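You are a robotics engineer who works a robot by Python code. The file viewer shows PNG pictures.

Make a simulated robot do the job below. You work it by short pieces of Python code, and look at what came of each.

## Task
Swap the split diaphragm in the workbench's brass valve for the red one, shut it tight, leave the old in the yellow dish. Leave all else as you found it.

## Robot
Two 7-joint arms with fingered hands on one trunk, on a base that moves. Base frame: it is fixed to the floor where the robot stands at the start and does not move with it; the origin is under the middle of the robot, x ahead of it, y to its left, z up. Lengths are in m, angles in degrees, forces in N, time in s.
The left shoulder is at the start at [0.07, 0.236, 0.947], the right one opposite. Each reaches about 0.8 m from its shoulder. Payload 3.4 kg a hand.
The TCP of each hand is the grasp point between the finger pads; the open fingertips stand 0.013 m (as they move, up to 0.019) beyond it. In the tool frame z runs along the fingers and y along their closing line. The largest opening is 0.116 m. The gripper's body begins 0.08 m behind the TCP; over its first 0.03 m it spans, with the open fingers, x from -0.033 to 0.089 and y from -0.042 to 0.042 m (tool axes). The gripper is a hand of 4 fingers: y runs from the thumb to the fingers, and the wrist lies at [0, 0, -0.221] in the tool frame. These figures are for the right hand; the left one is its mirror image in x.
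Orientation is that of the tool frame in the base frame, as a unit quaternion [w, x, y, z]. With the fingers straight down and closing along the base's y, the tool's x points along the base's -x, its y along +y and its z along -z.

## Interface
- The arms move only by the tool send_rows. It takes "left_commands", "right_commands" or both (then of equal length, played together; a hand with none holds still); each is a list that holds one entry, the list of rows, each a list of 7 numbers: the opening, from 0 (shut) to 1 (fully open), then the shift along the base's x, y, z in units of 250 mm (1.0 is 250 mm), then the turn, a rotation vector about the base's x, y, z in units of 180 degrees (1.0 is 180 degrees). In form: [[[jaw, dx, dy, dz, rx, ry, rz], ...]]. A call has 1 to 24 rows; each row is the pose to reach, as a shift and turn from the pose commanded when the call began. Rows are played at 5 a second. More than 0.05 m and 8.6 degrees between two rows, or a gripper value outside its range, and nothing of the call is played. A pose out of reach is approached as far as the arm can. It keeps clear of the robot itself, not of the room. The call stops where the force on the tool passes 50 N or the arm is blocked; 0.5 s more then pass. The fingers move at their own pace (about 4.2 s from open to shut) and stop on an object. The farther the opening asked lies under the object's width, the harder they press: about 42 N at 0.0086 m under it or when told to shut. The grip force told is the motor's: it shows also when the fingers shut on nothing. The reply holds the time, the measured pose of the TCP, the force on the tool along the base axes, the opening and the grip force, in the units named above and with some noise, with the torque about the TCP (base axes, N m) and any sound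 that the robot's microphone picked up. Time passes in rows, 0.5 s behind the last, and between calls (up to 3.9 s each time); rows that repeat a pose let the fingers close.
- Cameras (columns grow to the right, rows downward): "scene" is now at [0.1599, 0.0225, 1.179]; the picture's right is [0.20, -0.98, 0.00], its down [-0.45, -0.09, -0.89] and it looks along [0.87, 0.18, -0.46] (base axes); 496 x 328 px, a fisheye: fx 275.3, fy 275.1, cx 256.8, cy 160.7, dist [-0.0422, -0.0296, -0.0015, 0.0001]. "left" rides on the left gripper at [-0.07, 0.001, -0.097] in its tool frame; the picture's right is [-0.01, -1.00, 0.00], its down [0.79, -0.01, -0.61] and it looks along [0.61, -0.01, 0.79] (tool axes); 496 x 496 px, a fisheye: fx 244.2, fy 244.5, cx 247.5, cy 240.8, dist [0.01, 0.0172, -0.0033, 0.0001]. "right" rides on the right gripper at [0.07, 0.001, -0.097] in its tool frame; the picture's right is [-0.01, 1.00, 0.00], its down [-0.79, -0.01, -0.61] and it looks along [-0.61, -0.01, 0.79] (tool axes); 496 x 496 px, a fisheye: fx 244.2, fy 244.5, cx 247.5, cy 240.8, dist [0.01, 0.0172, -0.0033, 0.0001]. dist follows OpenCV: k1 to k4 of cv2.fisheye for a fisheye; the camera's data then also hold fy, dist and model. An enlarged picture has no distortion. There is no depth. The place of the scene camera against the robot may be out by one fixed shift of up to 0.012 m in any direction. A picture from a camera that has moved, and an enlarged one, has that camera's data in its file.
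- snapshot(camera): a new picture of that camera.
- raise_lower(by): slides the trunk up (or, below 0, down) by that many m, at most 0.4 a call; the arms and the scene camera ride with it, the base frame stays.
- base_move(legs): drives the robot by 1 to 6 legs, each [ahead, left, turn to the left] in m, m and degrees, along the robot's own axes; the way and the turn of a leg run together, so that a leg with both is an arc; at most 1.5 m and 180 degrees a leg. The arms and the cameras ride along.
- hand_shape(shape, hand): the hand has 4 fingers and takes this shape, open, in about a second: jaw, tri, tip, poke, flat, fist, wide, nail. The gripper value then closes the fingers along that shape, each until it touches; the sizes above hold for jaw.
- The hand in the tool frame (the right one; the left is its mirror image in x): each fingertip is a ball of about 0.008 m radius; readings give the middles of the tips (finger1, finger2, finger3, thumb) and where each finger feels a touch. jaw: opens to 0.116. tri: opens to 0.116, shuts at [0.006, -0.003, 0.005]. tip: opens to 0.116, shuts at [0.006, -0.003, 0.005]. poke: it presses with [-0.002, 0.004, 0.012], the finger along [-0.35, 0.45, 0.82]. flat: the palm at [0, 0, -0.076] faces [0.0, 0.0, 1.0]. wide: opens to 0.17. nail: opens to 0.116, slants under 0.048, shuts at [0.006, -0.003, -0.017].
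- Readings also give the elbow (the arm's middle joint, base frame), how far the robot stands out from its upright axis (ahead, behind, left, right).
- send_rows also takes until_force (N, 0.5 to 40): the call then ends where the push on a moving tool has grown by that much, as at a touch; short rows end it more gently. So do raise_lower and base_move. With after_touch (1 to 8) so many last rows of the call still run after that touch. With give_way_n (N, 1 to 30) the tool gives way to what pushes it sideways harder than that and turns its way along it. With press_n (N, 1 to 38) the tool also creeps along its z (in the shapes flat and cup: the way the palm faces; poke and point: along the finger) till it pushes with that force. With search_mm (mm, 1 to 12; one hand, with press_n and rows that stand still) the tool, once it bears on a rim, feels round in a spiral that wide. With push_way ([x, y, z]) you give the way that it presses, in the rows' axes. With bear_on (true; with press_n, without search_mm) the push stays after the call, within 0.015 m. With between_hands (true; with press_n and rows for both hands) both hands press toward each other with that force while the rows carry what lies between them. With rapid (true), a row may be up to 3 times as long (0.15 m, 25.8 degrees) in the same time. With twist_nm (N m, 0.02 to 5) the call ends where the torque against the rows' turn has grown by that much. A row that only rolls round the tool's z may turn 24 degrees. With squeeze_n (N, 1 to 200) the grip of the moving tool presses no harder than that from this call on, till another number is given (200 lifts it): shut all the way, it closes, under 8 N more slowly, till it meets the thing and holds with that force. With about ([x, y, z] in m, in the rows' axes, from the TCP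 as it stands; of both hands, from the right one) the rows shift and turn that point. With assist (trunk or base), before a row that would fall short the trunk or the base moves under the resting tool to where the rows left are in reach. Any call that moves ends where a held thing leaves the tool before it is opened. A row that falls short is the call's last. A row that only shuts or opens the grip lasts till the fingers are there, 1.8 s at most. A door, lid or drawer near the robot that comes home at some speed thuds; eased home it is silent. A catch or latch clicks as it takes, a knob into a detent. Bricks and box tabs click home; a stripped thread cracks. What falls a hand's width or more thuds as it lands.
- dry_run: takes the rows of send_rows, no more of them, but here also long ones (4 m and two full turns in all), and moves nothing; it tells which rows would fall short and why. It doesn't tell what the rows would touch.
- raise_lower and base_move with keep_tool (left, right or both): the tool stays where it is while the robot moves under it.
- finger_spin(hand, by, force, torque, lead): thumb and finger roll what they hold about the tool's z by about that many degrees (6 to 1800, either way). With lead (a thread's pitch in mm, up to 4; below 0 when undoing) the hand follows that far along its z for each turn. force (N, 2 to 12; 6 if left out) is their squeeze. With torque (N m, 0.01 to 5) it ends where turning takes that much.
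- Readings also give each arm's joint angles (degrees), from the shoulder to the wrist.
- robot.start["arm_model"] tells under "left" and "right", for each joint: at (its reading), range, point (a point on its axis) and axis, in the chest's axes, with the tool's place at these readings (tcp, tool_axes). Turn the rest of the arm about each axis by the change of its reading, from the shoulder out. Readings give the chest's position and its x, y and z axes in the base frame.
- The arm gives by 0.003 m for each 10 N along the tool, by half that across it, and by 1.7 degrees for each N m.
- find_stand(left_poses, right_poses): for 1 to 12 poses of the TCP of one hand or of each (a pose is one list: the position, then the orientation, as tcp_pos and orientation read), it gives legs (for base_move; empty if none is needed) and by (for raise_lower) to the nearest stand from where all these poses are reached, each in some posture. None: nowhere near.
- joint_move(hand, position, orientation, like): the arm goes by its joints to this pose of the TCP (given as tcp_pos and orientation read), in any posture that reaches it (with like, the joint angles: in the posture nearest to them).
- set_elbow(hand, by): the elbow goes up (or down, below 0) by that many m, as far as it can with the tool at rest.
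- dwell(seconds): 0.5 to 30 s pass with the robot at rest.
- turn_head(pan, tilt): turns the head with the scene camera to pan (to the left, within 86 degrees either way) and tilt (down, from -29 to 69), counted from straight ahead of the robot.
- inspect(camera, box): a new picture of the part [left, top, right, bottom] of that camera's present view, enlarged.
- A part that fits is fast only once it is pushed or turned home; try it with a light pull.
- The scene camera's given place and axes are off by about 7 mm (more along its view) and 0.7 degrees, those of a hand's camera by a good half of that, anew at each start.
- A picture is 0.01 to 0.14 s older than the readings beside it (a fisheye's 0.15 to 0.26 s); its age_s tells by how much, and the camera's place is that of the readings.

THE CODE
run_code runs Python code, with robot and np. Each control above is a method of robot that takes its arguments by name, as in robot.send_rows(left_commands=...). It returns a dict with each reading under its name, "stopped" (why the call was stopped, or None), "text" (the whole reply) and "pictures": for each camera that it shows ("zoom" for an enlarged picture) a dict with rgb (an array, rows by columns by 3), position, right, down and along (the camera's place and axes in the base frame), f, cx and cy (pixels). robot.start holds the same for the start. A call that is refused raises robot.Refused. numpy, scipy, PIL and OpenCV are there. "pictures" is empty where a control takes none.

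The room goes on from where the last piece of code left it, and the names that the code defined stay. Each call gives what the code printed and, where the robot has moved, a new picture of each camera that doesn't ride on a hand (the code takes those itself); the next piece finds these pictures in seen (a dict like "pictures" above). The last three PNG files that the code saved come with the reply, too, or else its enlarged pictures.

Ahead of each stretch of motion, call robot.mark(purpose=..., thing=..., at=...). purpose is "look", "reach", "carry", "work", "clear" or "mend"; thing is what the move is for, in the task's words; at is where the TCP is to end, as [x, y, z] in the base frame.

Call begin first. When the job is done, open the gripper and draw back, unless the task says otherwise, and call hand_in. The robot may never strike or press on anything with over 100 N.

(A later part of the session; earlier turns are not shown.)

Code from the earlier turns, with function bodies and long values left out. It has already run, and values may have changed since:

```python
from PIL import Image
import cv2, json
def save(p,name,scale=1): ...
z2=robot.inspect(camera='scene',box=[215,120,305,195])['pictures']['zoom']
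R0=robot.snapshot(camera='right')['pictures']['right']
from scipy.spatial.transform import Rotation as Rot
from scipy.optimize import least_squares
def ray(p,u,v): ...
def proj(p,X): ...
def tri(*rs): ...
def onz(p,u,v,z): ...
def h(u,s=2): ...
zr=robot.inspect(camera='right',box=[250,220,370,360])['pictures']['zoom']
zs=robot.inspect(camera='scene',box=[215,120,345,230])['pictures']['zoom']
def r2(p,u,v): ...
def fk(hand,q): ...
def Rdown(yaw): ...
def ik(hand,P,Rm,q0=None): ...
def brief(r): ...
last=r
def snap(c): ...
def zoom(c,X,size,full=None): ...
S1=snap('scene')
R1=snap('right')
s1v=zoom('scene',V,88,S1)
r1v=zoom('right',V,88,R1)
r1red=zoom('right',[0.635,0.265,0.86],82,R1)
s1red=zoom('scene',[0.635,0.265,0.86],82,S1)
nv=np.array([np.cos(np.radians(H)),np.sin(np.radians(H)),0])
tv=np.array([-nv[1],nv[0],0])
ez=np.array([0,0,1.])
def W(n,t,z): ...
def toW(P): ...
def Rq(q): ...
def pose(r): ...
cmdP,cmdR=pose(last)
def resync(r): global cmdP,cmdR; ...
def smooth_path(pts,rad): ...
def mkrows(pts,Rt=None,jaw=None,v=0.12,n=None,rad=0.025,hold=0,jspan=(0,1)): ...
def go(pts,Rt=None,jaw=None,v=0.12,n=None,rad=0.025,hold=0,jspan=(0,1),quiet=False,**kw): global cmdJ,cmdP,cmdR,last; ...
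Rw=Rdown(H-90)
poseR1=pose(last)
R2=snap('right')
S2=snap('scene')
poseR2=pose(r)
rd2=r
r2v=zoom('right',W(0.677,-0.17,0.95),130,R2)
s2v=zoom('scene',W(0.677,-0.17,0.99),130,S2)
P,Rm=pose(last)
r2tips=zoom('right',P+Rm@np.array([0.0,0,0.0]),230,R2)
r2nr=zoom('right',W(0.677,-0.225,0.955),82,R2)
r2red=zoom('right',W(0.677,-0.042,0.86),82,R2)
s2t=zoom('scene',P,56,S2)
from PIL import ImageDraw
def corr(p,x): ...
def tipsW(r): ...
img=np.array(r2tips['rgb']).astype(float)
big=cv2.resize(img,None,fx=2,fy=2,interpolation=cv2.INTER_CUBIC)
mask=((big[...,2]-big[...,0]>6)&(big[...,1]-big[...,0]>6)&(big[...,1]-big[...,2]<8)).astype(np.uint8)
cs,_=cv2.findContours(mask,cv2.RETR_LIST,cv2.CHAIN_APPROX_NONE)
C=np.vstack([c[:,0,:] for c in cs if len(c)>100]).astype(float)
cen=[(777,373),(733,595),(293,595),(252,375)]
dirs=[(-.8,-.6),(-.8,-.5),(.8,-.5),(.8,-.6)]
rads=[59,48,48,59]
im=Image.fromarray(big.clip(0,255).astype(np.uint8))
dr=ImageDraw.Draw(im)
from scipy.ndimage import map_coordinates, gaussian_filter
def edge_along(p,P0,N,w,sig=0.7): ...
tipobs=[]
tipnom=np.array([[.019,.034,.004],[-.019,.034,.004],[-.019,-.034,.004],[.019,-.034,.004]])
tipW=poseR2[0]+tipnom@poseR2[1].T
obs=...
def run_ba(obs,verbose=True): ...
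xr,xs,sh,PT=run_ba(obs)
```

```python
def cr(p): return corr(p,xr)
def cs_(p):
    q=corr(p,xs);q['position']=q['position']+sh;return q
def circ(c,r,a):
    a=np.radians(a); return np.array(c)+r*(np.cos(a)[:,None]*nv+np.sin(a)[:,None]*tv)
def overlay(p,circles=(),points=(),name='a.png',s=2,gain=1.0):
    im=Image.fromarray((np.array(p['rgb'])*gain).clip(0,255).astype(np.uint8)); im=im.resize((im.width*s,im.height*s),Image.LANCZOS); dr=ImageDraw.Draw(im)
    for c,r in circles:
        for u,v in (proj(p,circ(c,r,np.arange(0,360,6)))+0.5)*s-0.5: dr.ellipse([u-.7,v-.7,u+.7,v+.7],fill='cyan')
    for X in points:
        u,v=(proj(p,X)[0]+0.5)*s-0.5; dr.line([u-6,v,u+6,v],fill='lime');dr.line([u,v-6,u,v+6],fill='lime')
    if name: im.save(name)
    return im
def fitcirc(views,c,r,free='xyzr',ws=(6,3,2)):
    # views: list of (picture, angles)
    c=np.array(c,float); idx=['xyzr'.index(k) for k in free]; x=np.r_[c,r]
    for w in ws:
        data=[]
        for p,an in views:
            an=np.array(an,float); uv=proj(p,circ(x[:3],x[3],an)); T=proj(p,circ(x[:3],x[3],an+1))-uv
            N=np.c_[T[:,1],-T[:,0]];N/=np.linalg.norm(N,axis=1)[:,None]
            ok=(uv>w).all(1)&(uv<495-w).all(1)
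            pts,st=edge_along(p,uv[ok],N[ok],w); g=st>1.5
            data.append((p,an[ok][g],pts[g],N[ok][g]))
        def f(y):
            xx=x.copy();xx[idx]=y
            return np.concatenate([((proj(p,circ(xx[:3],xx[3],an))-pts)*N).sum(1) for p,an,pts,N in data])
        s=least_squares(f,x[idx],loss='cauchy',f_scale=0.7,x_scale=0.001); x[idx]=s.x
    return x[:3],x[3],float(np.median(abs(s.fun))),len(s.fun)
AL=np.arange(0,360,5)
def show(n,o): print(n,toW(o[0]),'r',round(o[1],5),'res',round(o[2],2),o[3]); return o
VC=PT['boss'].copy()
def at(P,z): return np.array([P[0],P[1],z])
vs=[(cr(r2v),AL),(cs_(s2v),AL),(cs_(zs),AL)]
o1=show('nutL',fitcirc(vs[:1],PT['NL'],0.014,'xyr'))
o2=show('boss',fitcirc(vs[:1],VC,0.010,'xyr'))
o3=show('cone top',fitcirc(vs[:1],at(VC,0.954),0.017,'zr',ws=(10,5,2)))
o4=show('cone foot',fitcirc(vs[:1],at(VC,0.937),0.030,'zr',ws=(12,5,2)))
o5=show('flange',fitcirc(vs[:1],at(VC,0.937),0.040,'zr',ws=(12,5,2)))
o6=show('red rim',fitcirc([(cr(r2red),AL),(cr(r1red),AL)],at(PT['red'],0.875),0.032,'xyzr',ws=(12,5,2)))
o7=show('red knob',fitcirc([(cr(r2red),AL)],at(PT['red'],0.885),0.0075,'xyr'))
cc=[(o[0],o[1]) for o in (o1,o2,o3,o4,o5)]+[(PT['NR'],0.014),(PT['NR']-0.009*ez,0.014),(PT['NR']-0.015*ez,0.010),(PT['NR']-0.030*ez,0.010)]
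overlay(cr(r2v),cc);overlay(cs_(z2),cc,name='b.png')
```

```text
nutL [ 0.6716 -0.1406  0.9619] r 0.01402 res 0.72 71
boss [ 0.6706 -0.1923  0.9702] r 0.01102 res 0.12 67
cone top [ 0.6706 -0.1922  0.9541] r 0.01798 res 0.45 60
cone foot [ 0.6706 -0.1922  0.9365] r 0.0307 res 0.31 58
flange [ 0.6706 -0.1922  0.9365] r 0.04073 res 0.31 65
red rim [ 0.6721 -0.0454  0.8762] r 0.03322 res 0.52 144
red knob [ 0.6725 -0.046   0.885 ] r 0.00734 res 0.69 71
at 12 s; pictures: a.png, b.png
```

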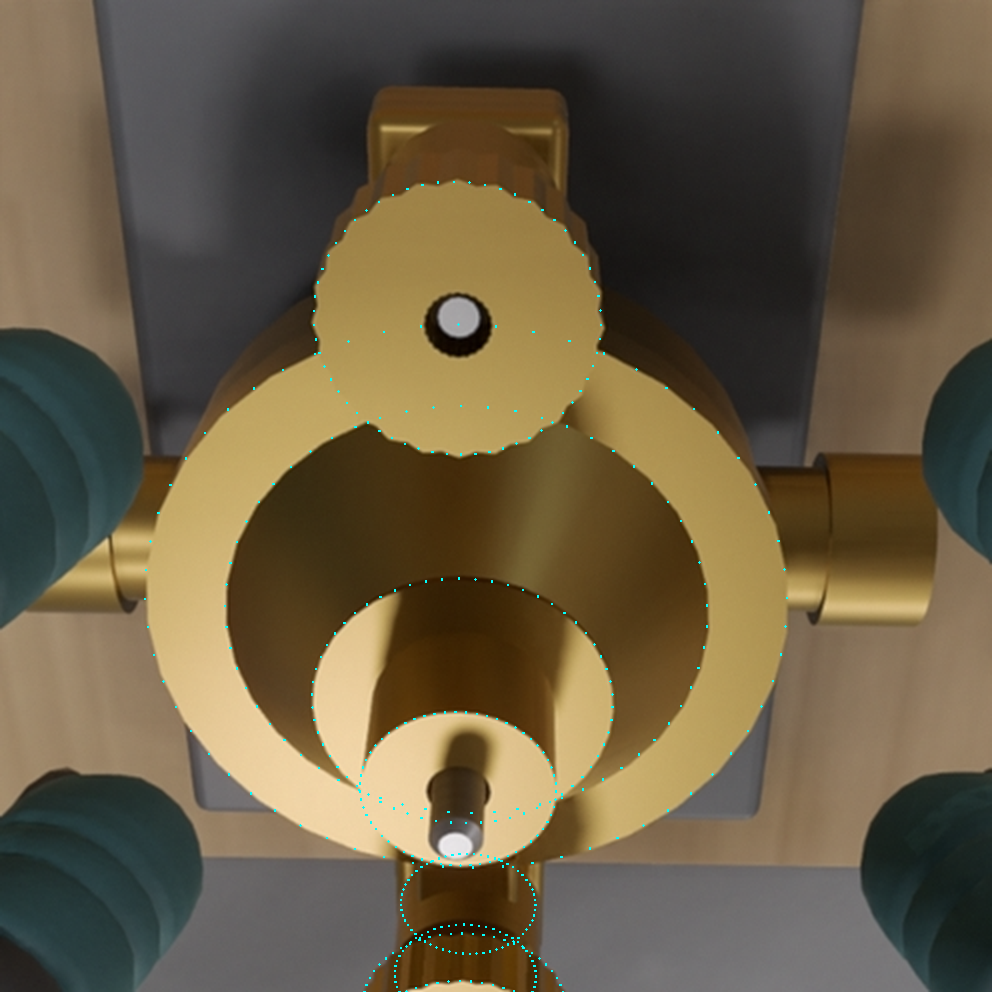

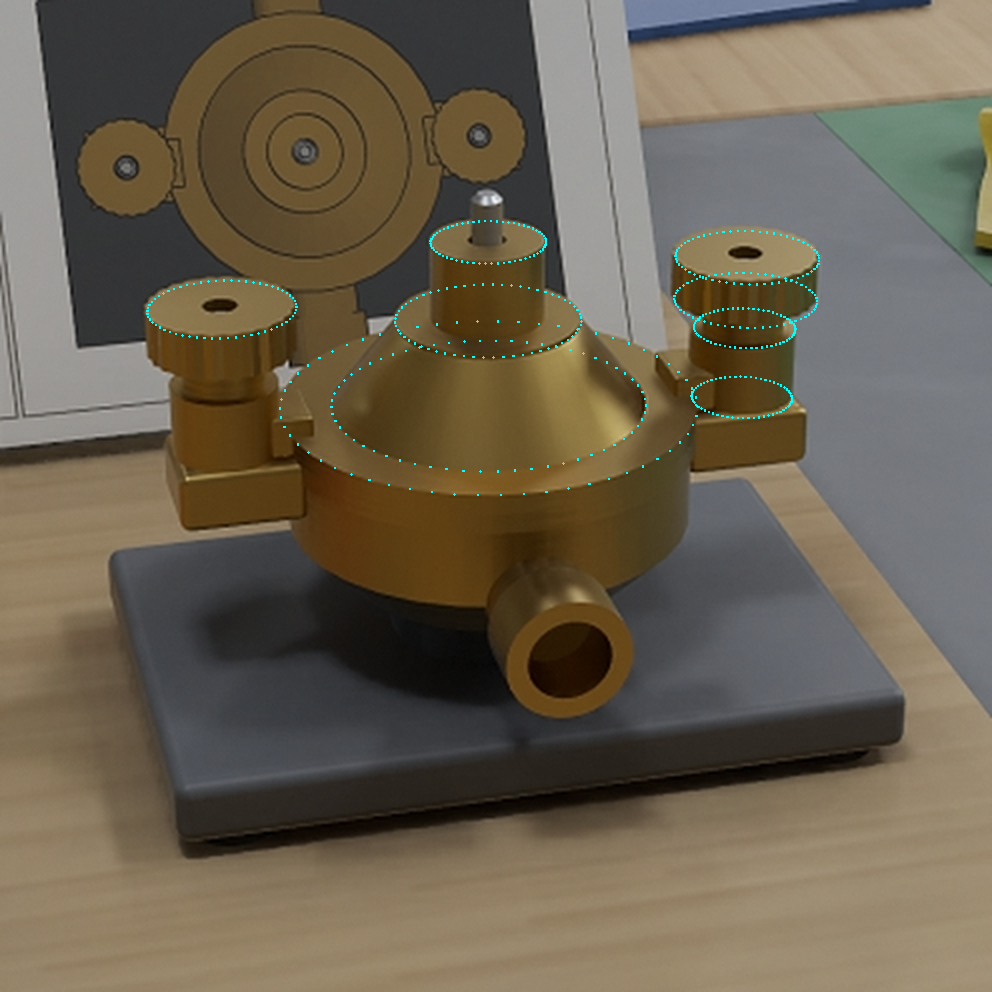

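```python
PIN=np.array([0.019,0,0.004])
def pinch(r=None):
    P,Rm=pose(r or last); return P+Rm@PIN
G_NR=at(PT['NR'],0.957)
robot.mark(purpose='reach',thing='right knurled nut of the brass valve',at=list(G_NR-Rw@PIN))
hov=G_NR-Rw@PIN+0.02*ez
r=go([hov+0.03*ez,hov],jaw=0.35)
print('pinch',toW(pinch()), 'rot err',np.degrees(Rot.from_matrix(pose(r)[1]@Rw.T).as_rotvec()))
R3=snap('right');rd3=r
r3=zoom('right',PT['NR']+0.005*ez,140,R3)
s3=zoom('scene',PT['NR'],80)
overlay(cr(r3),[(PT['NR'],0.014)],list(tipsW(r)));overlay(cs_(s3),[(PT['NR'],0.014)],list(tipsW(r)),name='b.png')
o=show('nutR',fitcirc([(cr(r3),AL)],PT['NR'],0.014,'xyr'))
```

```text
clock: 13.6
right_tcp_pos: [0.7178, 0.0521, 0.9812]
right_orientation: [-0.002, 0.531, 0.847, 0.0]
right_force: [1.0, 0.1, 0.1]
right_moment: [0.04, -0.02, -0.01]
right_opening: 0.04
right_finger_force: 0.1
right_shape: tip
right_fingertips: [[0.019, 0.0286, 0.0054], [-0.0192, 0.0284, 0.0047], [-0.0188, -0.0283, 0.0053], [0.0195, -0.0273, 0.0049]]
right_joint angles: [126.8, 47.3, -120.6, 93.0, 114.0, -87.2, 38.2]
right joints allow a turn about the tool's z of: [140.0, -210.0]
robot x, y, heading: [0.1652, 0.067, 25.8]
chest position: [0.1619, 0.065, 1.0965]
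W: [ 0.6689 -0.2655  0.9812] cmd [ 0.6696 -0.2634  0.981 ]
pinch [ 0.6689 -0.2465  0.9773] rot err [0.1218 0.1942 0.0313]
nutR [ 0.6691 -0.2432  0.9619] r 0.0138 res 0.65 72
at 14 s; pictures: scene, a.png, b.png
```

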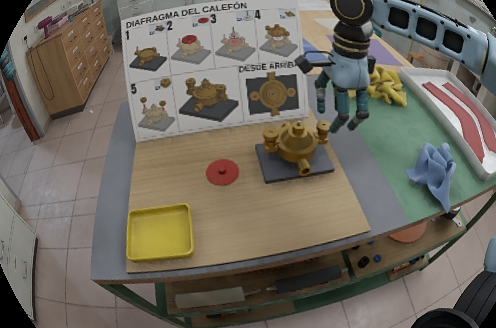

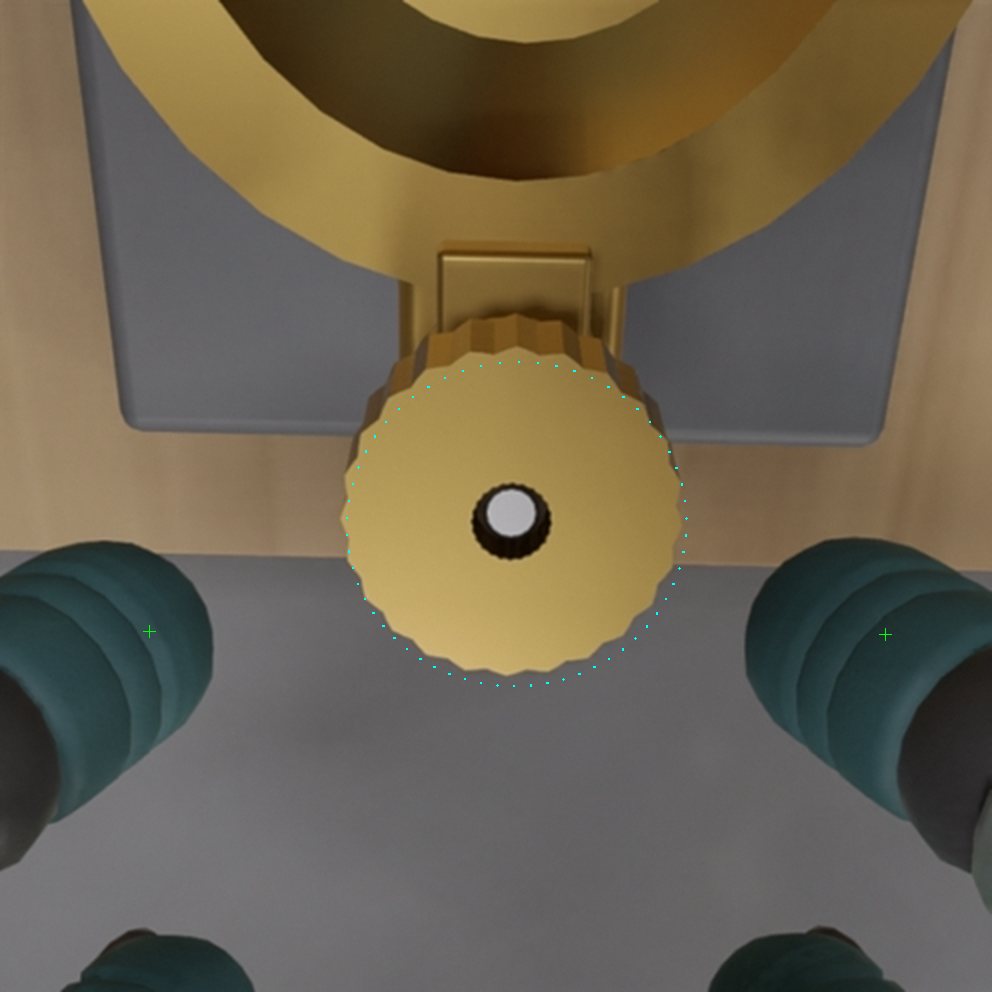

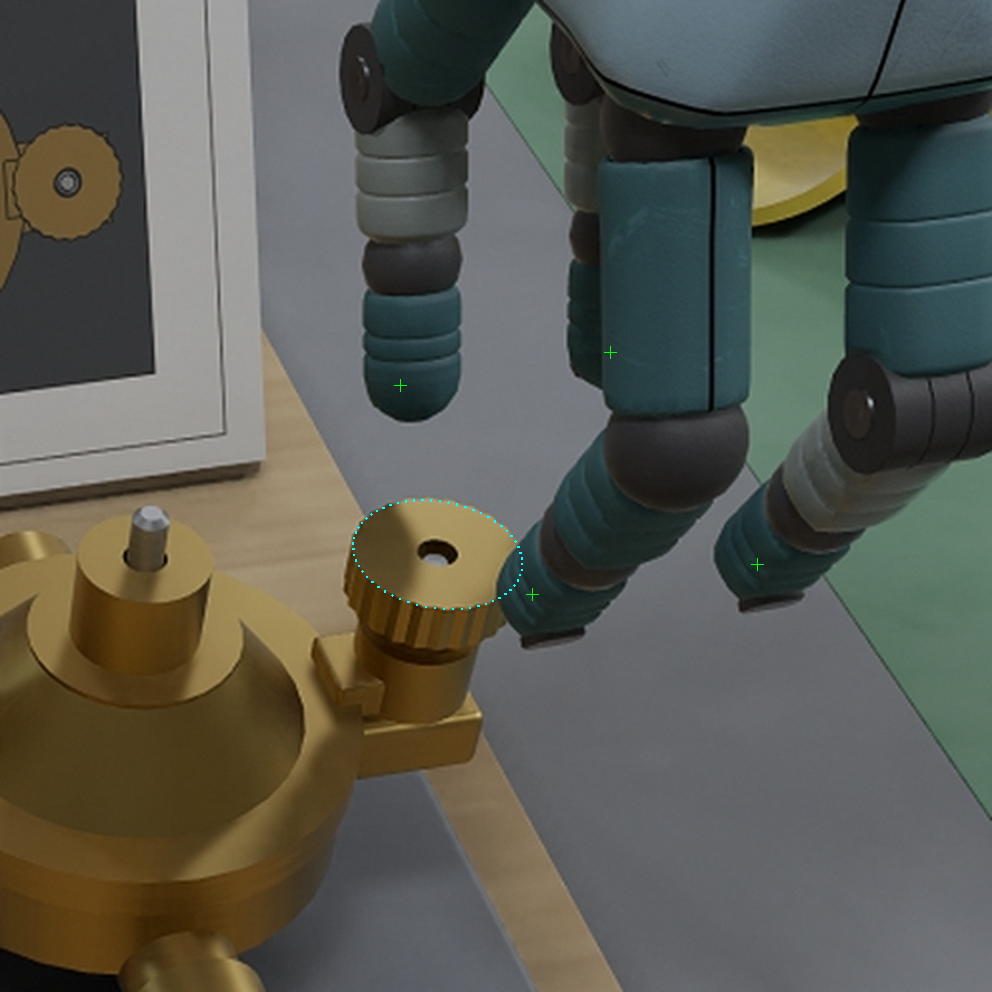

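```python
def fit_tips(p,r,idx=(0,3),rt=0.0076,zt=None,span=55):
    P,Rm=pose(r); out=[]
    for i in idx:
        t=np.array(r['right_fingertips'][i],float); t[2]=0.0045 if zt is None else zt; t[0]=0.019*np.sign(t[0])
        sgn=-np.sign(t[1])
        for w in (0.35,0.15,0.07):
            X=P+Rm@t; o=np.array(p['position']); d=(X-o);D=np.linalg.norm(d);d/=D
            e1=np.array(p['right'])-d*(d@np.array(p['right']));e1/=np.linalg.norm(e1);e2=np.cross(d,e1)
            an=np.arctan2(-.55,.83*sgn)+np.radians(np.linspace(-span,span,17))
            uv=proj(p,X+rt*(np.cos(an)[:,None]*e1+np.sin(an)[:,None]*e2)); c=proj(p,X)[0]
            N=uv-c;rp=np.linalg.norm(N,axis=1);N/=rp[:,None]
            pts,st=edge_along(p,uv,N,max(2,w*rp.mean()))
            rs=[ray(p,*q) for q in pts]
            def f(y): 
                X=P+Rm@np.r_[y,t[2]]
                return np.array([np.linalg.norm(np.cross(X-o,d))-rt for o,d in rs])*1000
            s=least_squares(f,t[:2],loss='cauchy',f_scale=0.2,x_scale=0.001); t[:2]=s.x
        out.append(t.copy())
    return np.array(out)
print(fit_tips(cr(r2tips),rd2,(0,1,2,3)))
print(fit_tips(cr(r3),rd3))
P,Rm=pose(rd3)
rr=robot.inspect(camera='right',box=[130,100,360,330]); r3t=rr['pictures']['zoom']; print(rr.keys())
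print(fit_tips(cr(r3t),rd3,(0,1,2,3)))
for p,r_ in ((r2tips,rd2),(R2,rd2),(r3,rd3),(r3t,rd3),(R3,rd3)):
    P,Rm=pose(r_); print(Rm.T@(p['position']-P),Rm.T@p['along'],Rm.T@p['right'],p['age_s'])
overlay(cr(r3t),[(PT['NR'],0.014)],list(tipsW(rd3)))
```

```text
[[ 0.0187  0.0342  0.0045]
 [-0.0191  0.0344  0.0045]
 [-0.0193 -0.0346  0.0045]
 [ 0.0185 -0.0341  0.0045]]
[[ 0.0185  0.0301  0.0045]
 [ 0.0187 -0.0302  0.0045]]
dict_keys(['stopped', 'text', '1.77 times; it has an f, cx and cy of its own', 'pictures'])
[[ 0.0186  0.0301  0.0045]
 [-0.0186  0.0257  0.0045]
 [-0.0189 -0.0302  0.0045]
 [ 0.0187 -0.0302  0.0045]]
[ 0.0695  0.0015 -0.0991] [-0.6058 -0.0053  0.7955] [-0.0093  0.9999 -0.0004] 0.247
[ 0.0695  0.0015 -0.0991] [-0.6058 -0.0053  0.7955] [-0.0093  0.9999 -0.0004] 0.247
[ 0.0694 -0.0001 -0.0981] [-0.6074 -0.0074  0.7944] [-0.0095  1.      0.0021] 0.238
[ 0.0694 -0.0001 -0.0981] [-0.6074 -0.0074  0.7944] [-0.0095  1.      0.0021] 0.238
[ 0.0694 -0.0001 -0.0981] [-0.6074 -0.0074  0.7944] [-0.0095  1.      0.0021] 0.238
at 14 s; pictures: a.png
```

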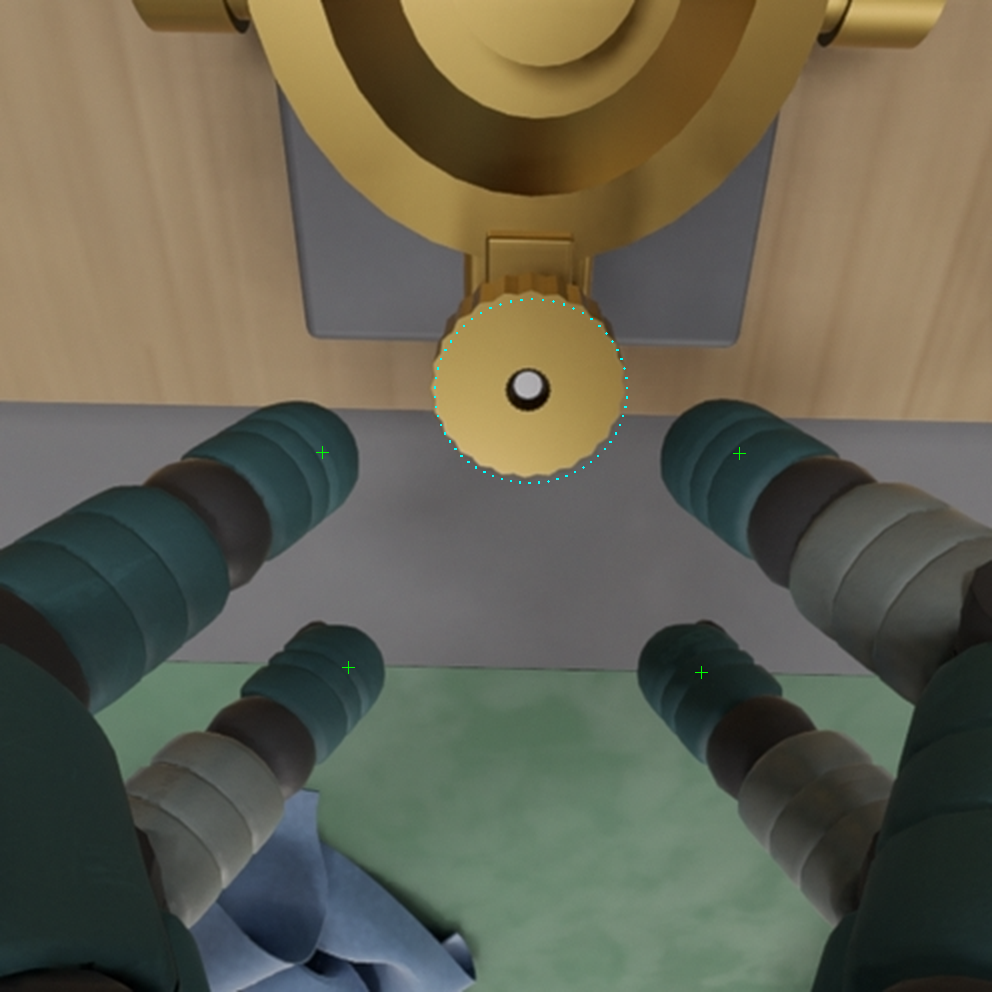

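```python
for k in range(2):
    r=robot.dwell(seconds=0.5); p=snap('right'); s=snap('scene')
    P,Rm=pose(r); print(r['clock'],toW(P),r['right_orientation'],r['chest position'],'|',toW(p['position']),p['along'],p['right'],'|',s['position'],r['right_force'],r['right_moment'])
print(toW(R3['position']),R3['along'],R3['right'],s3['position'],S2['position'],S1['position'])
last=r
r3b=zoom('right',PT['NR']+0.005*ez,140,R3)
o=show('nutR',fitcirc([(cr(r3b),AL)],PT['NR'],0.014,'xyr'))
print(cv2.phaseCorrelate(np.array(r3['rgb'])[:250,:,0].astype(np.float32),np.array(r3b['rgb'])[:250,:,0].astype(np.float32)))
```

```text
14.1 [ 0.669  -0.2654  0.9813] [-0.002, 0.531, 0.847, 0.0] [0.1619, 0.065, 1.0965] | [ 0.6691 -0.1963  1.0796] [ 0.2553 -0.5483 -0.7963] [ 0.9042  0.4271 -0.0043] | [0.2977 0.1085 1.2921] [-0.1, -0.2, 0.5] [-0.02, -0.01, 0.01]
14.6 [ 0.6691 -0.2654  0.9813] [-0.002, 0.531, 0.847, 0.0] [0.1619, 0.065, 1.0965] | [ 0.6691 -0.1962  1.0796] [ 0.2554 -0.5483 -0.7963] [ 0.9042  0.4272 -0.0043] | [0.2977 0.1085 1.2921] [0.0, 0.4, 0.3] [0.05, 0.03, -0.01]
[ 0.669  -0.1964  1.0795] [ 0.2553 -0.5482 -0.7964] [ 0.9042  0.4272 -0.0043] [0.2977 0.1085 1.2921] [0.2976 0.1092 1.2918] [0.2973 0.1092 1.2915]
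nutR [ 0.669  -0.2433  0.9619] r 0.01382 res 0.62 72
((-1.6774856330835064, 1.3220570591090421), 1.1202825678710937)
at 15 s; pictures: scene, 048_zoom.png
```

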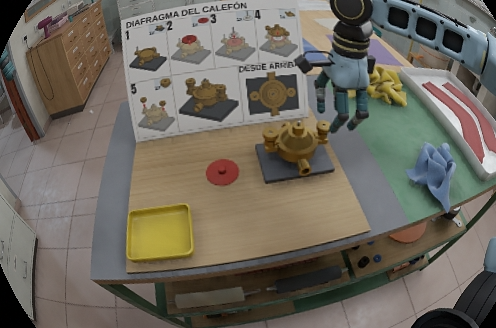

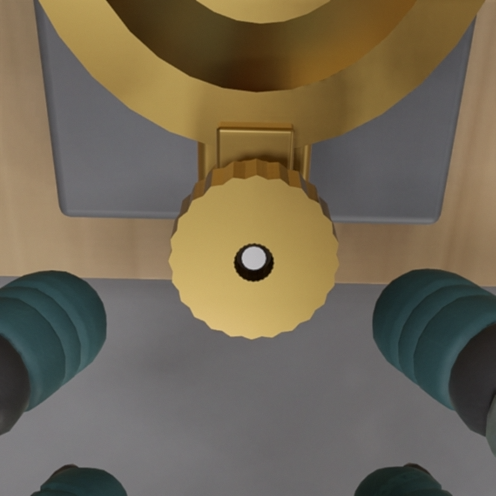

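```python
def camM(p): return np.array([p['right'],p['down'],p['along']]).T
pairs=[(R0,robot.start),(R1,dict(right_tcp_pos=poseR1[0],right_orientation=[-0.001,-0.222,0.975,0.0])),(R2,rd2),(R3,rd3)]
def setnom():
    global tc,Rc
    tc=np.mean([pose(r)[1].T@(p['position']-pose(r)[0]) for p,r in pairs],0)
    Rc=Rot.from_matrix([pose(r)[1].T@camM(p) for p,r in pairs]).mean().as_matrix()
setnom(); print(tc,Rc.T)
tc=np.array([0.0696,0.0007,-0.0974])
def toolpose(p):  # p uncorrected picture
    Rm=Rot.from_matrix(camM(p)@Rc.T).as_matrix(); return np.array(p['position'])-Rm@tc,Rm
def fake(p,r):
    P,Rm=toolpose(p);q=Rot.from_matrix(Rm).as_quat()
    return dict(right_tcp_pos=P,right_orientation=[q[3],q[0],q[1],q[2]],right_fingertips=r['right_fingertips'])
poseR2=toolpose(R2)
tipnom=np.array([[.019,.0341,.005],[-.019,.0341,.005],[-.019,-.0341,.005],[.019,-.0341,.005]])
tipW=poseR2[0]+tipnom@poseR2[1].T
obs+=[('NR','r','r3',r3,511.5,521.5,1.5),('pFR','r','r3',r3,125,428,4),('NR','s','s3',s3,437,551,1.5),('pin','s','s3',s3,150,514,1.5)]
xr,xs,sh,PT=run_ba(obs)
PIN=np.array([0.019,0,0.005])
def pinchc(p):
    P,Rm=toolpose(p);return P+Rm@PIN
print(fit_tips(cr(r3t),fake(r3t,rd3),(0,1,2,3),zt=0.005))
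print('pinch',toW(pinchc(r3b)),'cmd',toW(cmdP+Rw@PIN))
print('view2 tcp',toW(poseR2[0]))
o=show('nutR',fitcirc([(cr(r3b),AL)],PT['NR'],0.014,'xyr'))
o1=show('nutL',fitcirc([(cr(r2v),AL)],PT['NL'],0.014,'xyr'))
```

```text
[ 0.0694  0.0006 -0.0983] [[-0.009   1.      0.0008]
 [-0.7948 -0.0067 -0.6068]
 [-0.6068 -0.0061  0.7948]]
cost 11.127550254406664 79
xr [-0.0005 -0.0001 -0.0037 -0.0016 -0.     -0.0075] [0.0004 0.0005 0.0009 0.0024 0.0025 0.0027]
xs [ 0.0027 -0.0021  0.0001 -0.0013 -0.0001  0.0102] [ 0.0055 -0.0001 -0.0001] 0.007619372136462907
NL [ 0.6723 -0.1399  0.9621] [0.0004 0.0004 0.001 ]
NR [ 0.6701 -0.2438  0.962 ] [0.0004 0.0005 0.001 ]
bFR [ 0.4812 -0.2823  0.871 ] [0.0012 0.0006 0.0015]
boss [ 0.6712 -0.1917  0.9703] [0.0004 0.0005 0.001 ]
pFL [ 0.6243 -0.1202  0.8866] [0.0008 0.0007 0.0016]
pFR [ 0.6211 -0.2616  0.8869] [0.0006 0.0007 0.0013]
pin [ 0.6711 -0.1918  0.9795] [0.0004 0.0005 0.001 ]
red [ 0.6728 -0.0447  0.8867] [0.0006 0.0007 0.0014]
[[ 0.019   0.0274  0.005 ]
 [-0.0185  0.0276  0.005 ]
 [-0.0188 -0.0283  0.005 ]
 [ 0.0188 -0.0284  0.005 ]]
pinch [ 0.6681 -0.2465  0.9771] cmd [ 0.6696 -0.2444  0.976 ]
view2 tcp [ 0.6796 -0.1444  1.0219]
nutR [ 0.6699 -0.2435  0.962 ] r 0.01385 res 0.78 72
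nutL [ 0.6725 -0.1407  0.9621] r 0.01404 res 0.78 71
at 15 s; pictures: none, as the robot has not moved
```

```python
PIN=np.array([0.019,-0.0002,0.005])
d=at(o[0],0.957)-pinchc(r3b)
r=go([cmdP+d],v=0.04,hold=1)
R4=snap('right');rd4=r
BOX=[178,130,318,270]
def hz(box=BOX): return robot.inspect(camera='right',box=box)['pictures']['zoom']
r4=hz()
s4=zoom('scene',PT['NR'],70)
o=show('nutR',fitcirc([(cr(r4),AL)],PT['NR'],0.014,'xyr'))
print('pinch',toW(pinchc(r4)))
overlay(cr(r4),[(o[0],0.014)],list(tipsW(fake(r4,r))));overlay(cs_(s4),[(PT['NR'],0.014)],list(tipsW(fake(r4,r))),name='b.png')
```

```text
clock: 15.6
right_tcp_pos: [0.7181, 0.0544, 0.9608]
right_orientation: [-0.001, 0.531, 0.847, -0.001]
right_force: [-0.4, -0.1, -0.3]
right_moment: [-0.01, -0.01, -0.03]
right_opening: 0.0402
right_finger_force: 0.0
right_shape: tip
right_fingertips: [[0.019, 0.0286, 0.0054], [-0.0192, 0.0284, 0.0047], [-0.0188, -0.0283, 0.0053], [0.0195, -0.0273, 0.0049]]
right_joint angles: [124.6, 47.2, -120.9, 93.8, 112.6, -84.9, 39.0]
right joints allow a turn about the tool's z of: [140.0, -210.0]
robot x, y, heading: [0.1652, 0.067, 25.8]
chest position: [0.1619, 0.065, 1.0965]
W: [ 0.6702 -0.2636  0.9608] cmd [ 0.6716 -0.2603  0.9609]
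nutR [ 0.6707 -0.2426  0.962 ] r 0.01358 res 0.69 72
pinch [ 0.6703 -0.2443  0.9574]
at 16 s; pictures: scene, a.png, b.png
```

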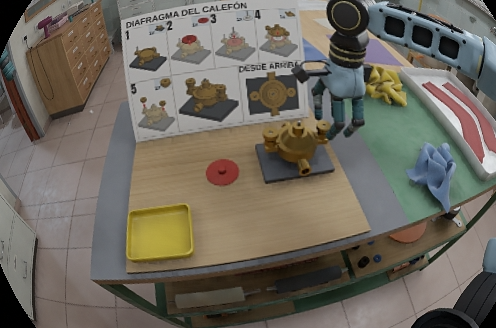

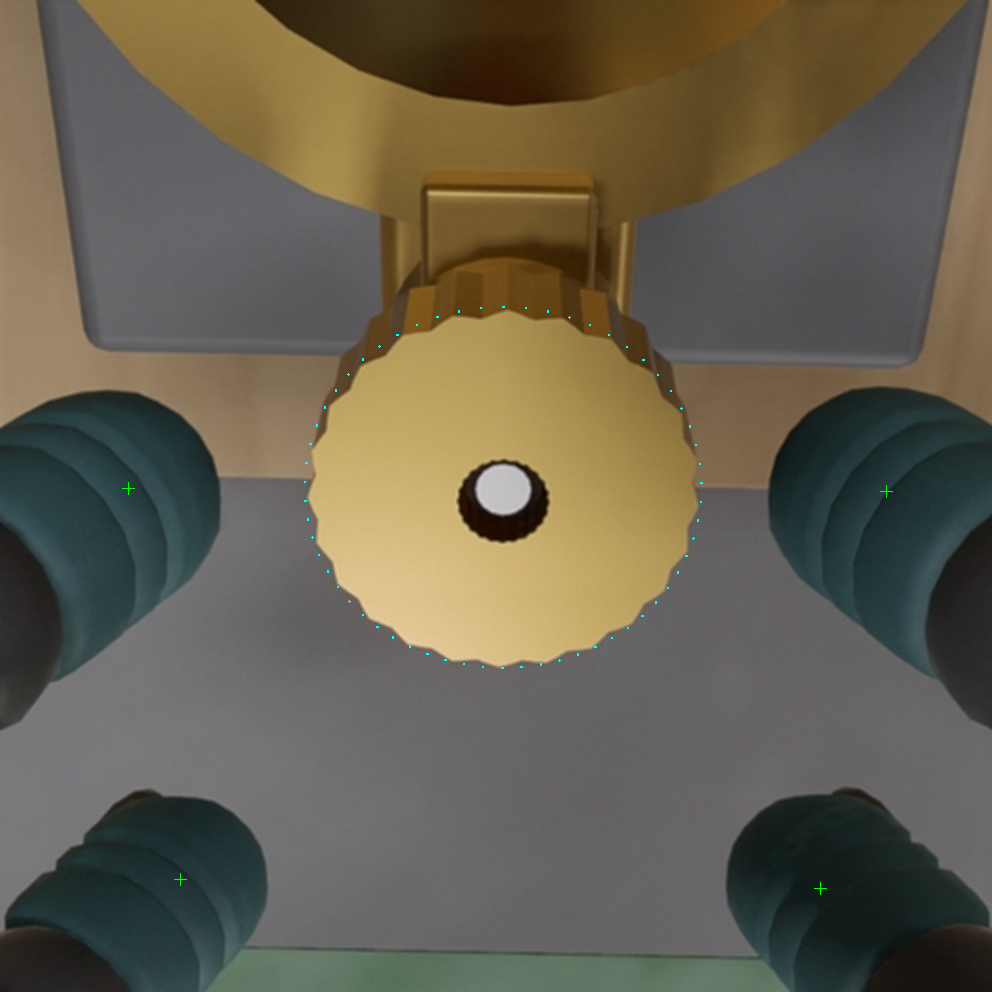

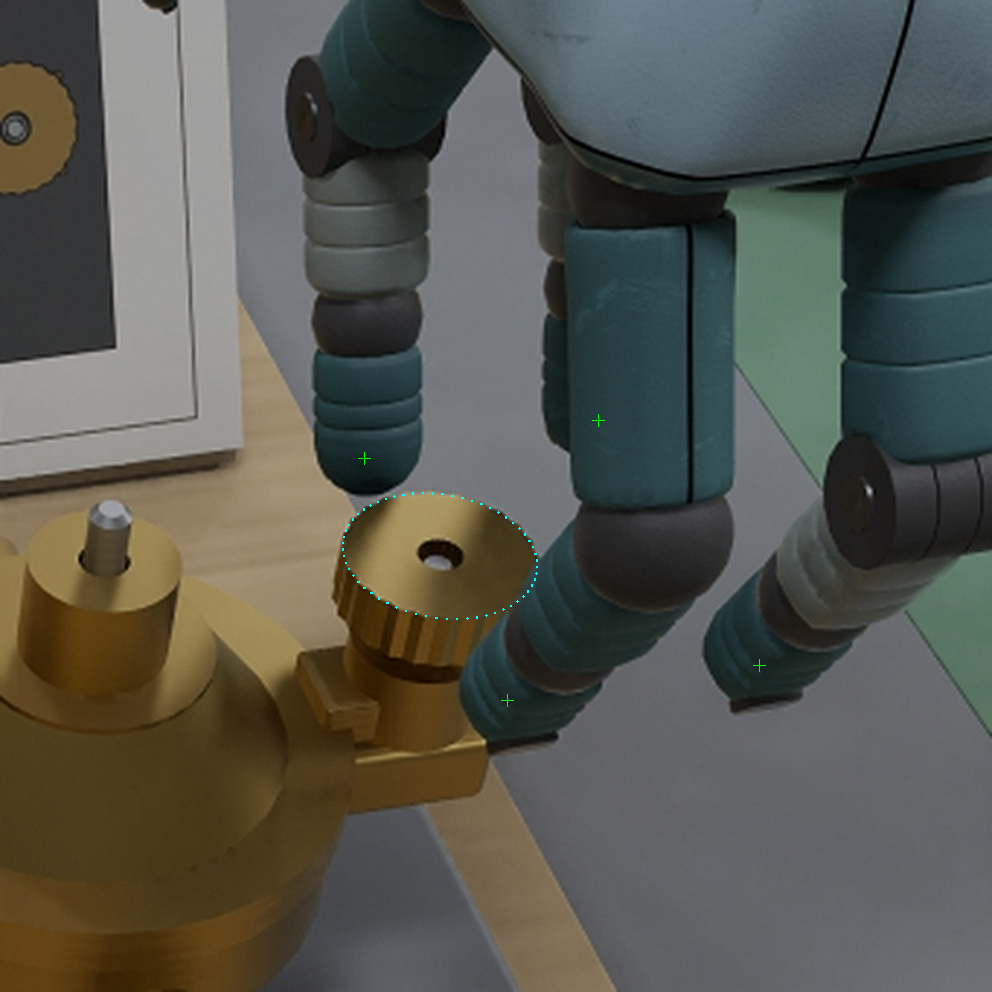

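```python
def fitnut(p,c,free='xyr',r=0.014,ph=None,amp=0.0005,an=np.arange(0,360,1.5),N_=24):
    # knurl: triangular wave; r = peak radius
    def pts3(x,a):
        k=((a-x[4])*N_/360)%1; rr=x[3]-amp*(1-abs(2*k-1))
        ar=np.radians(a); return x[:3]+rr[:,None]*(np.cos(ar)[:,None]*nv+np.sin(ar)[:,None]*tv)
    c0,r0,_,_=fitcirc([(p,an[::3])],c,r-amp/2,free)
    uv=proj(p,circ(c0,r0,an));N=uv-proj(p,c0)[0];N/=np.linalg.norm(N,axis=1)[:,None]
    pts,st=edge_along(p,uv,N,4); pts=pts[st>2]
    x=np.r_[c0,r0+amp/2,0.]; idx=['xyzr'.index(k) for k in free]+[4]
    rs=[ray(p,*q) for q in pts];O=rs[0][0];D=np.array([d for _,d in rs])
    def f(y):
        xx=x.copy();xx[idx]=y
        X=O+D*((xx[2]-O[2])/D[:,2])[:,None]-xx[:3]
        a=np.degrees(np.arctan2(X@tv,X@nv));k=((a-xx[4])*N_/360)%1
        return (np.linalg.norm(X,axis=1)-(xx[3]-amp*(1-abs(2*k-1))))*1000
    best=None
    for ph0 in (0,4,8,12):
        x[4]=ph0;s=least_squares(f,x[idx],loss='cauchy',f_scale=0.1,x_scale=[0.001]*len(free)+[1])
        if best is None or s.cost<best.cost: best=s
    x[idx]=best.x
    return x[:3],x[3],float(np.median(abs(best.fun))),round(x[4]%15,2)
show('L2',fitnut(cr(r2v),PT['NL']));show('R2',fitnut(cr(r2nr),PT['NR']));show('R3',fitnut(cr(r3),PT['NR']));show('R4',fitnut(cr(r4),PT['NR']));show('L1',fitnut(cr(r1v),PT['NL'],an=np.arange(170,370,1.5)))
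show('Ls',fitnut(cs_(s1v),PT['NL']));show('Rs',fitnut(cs_(s1v),PT['NR']))
print(toW(tri(r2(cr(r3),511.5,521.5),r2(cr(r4),503.5,501.5))[0]),toW(tri(r2(cr(r2nr),425,731),r2(cr(r4),503.5,501.5))[0]))
```

```text
L2 [ 0.6725 -0.1407  0.9621] r 0.01431 res 0.02 13.84
R2 [ 0.6704 -0.245   0.962 ] r 0.01435 res 0.02 13.83
R3 [ 0.6701 -0.2434  0.962 ] r 0.01408 res 0.01 13.78
R4 [ 0.6707 -0.2426  0.962 ] r 0.01383 res 0.01 13.83
L1 [ 0.6718 -0.1393  0.9621] r 0.01424 res 0.03 13.76
Ls [ 0.6712 -0.1402  0.9621] r 0.01425 res 0.05 13.83
Rs [ 0.6688 -0.2438  0.962 ] r 0.01424 res 0.04 13.73
[ 0.6705 -0.2469  0.9535] [ 0.6707 -0.2406  0.966 ]
at 16 s; pictures: none, as the robot has not moved
```

```python
r4b=hz()
show('R3b',fitnut(cr(r3b),PT['NR']));show('R4b',fitnut(cr(r4b),PT['NR']))
print(toW(pinchc(r4b)),toW(pinchc(r4)),toW(pinchc(r3b)))
```

```text
R3b [ 0.6699 -0.2435  0.962 ] r 0.01411 res 0.01 13.78
R4b [ 0.6707 -0.2426  0.962 ] r 0.01383 res 0.01 13.84
[ 0.6703 -0.2443  0.9574] [ 0.6703 -0.2443  0.9574] [ 0.6679 -0.2465  0.9771]
at 16 s; pictures: 056_zoom.png
```

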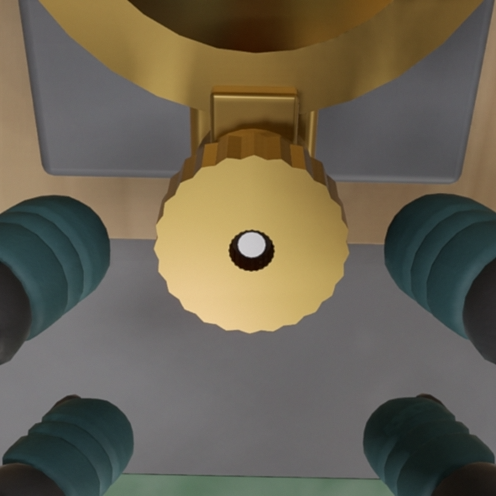

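```python
def crop_ov(p,X,rad,half=45,s=5):
    u,v=proj(p,X)[0]; im=Image.fromarray((np.array(p['rgb'])*1.5).clip(0,255).astype(np.uint8))
    l,t=int(u-half),int(v-half); im=im.crop((l,t,l+2*half,t+2*half)).resize((2*half*s,2*half*s),Image.LANCZOS);dr=ImageDraw.Draw(im)
    o=np.array(p['position']); d=(X-o);d/=np.linalg.norm(d);e1=np.cross(d,ez);e1/=np.linalg.norm(e1);e2=np.cross(d,e1);an=np.radians(np.arange(0,360,10))
    for a,b in proj(p,X+rad*(np.cos(an)[:,None]*e1+np.sin(an)[:,None]*e2)):
        a=(a-l+.5)*s;b=(b-t+.5)*s;dr.ellipse([a-1,b-1,a+1,b+1],fill='red')
    return im
out=Image.new('RGB',(1350,900))
for k,(sp,hp,y) in enumerate([(s2t,R2,0.0341),(s3,R3,0.0282),(s4,R4,0.0282)]):
    P,Rm=toolpose(hp)
    out.paste(crop_ov(cs_(sp),P+Rm@np.array([.019,y,.005]),0.008),(450*k,0))
    out.paste(crop_ov(cs_(sp),P+Rm@np.array([-.019,-y,.005]),0.008),(450*k,450))
out.save('a.png')
```

```text
at 16 s; pictures: a.png
```

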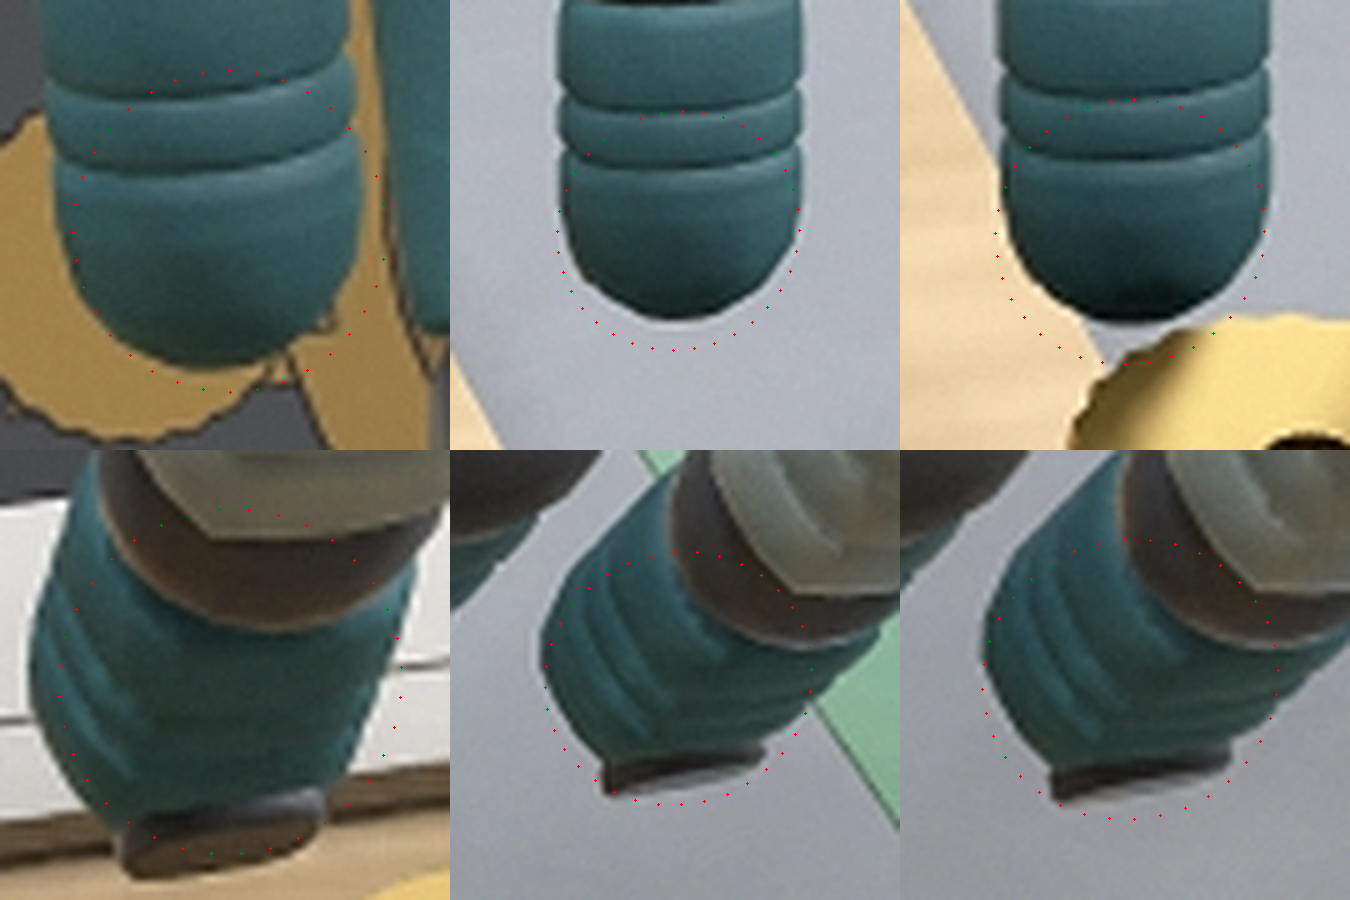

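```python
r=go([cmdP+W(0.0005,0.0005,-0.002)],jaw=0.0,n=2,hold=6,squeeze_n=20)
r5=hz();s5=zoom('scene',PT['NR'],70)
o=show('R5',fitnut(cr(r5),PT['NR']))
o=show('R5',fitnut(cr(r5),o[0],'xyz',r=0.01425))
print('pinch',toW(pinchc(r5)))
overlay(cr(r5),[(o[0],0.01425)],[pinchc(r5)]);save(s5,'b.png',2)
```

```text
clock: 17.8
right_tcp_pos: [0.7173, 0.0568, 0.9589]
right_orientation: [-0.001, 0.531, 0.847, -0.001]
right_force: [-1.9, 1.1, 0.2]
right_mean force: [-0.34, 0.08, 0.31]
right_moment: [0.02, -0.04, 0.0]
right_opening: 0.0153
right_finger_force: 19.5
right_shape: tip
right_fingertips: [[0.0194, 0.0187, 0.0043], [-0.019, 0.0054, 0.0034], [-0.019, -0.0057, 0.004], [0.0192, -0.018, 0.0043]]
right_touch: [[0.0167, 0.0146, 0.0041], -, -, [0.0172, -0.0129, 0.0043]]
right_joint angles: [124.3, 47.2, -120.9, 94.0, 112.4, -84.5, 39.2]
right joints allow a turn about the tool's z of: [140.0, -210.0]
robot x, y, heading: [0.1651, 0.067, 25.9]
chest position: [0.1621, 0.0651, 1.0969]
W: [ 0.6705 -0.2611  0.9589] cmd [ 0.6721 -0.2598  0.9589]
R5 [ 0.6698 -0.2431  0.962 ] r 0.01407 res 0.02 13.87
R5 [ 0.6698 -0.2438  0.9608] r 0.01425 res 0.02 13.86
pinch [ 0.6695 -0.2429  0.9547]
at 18 s; pictures: scene, a.png, b.png
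```

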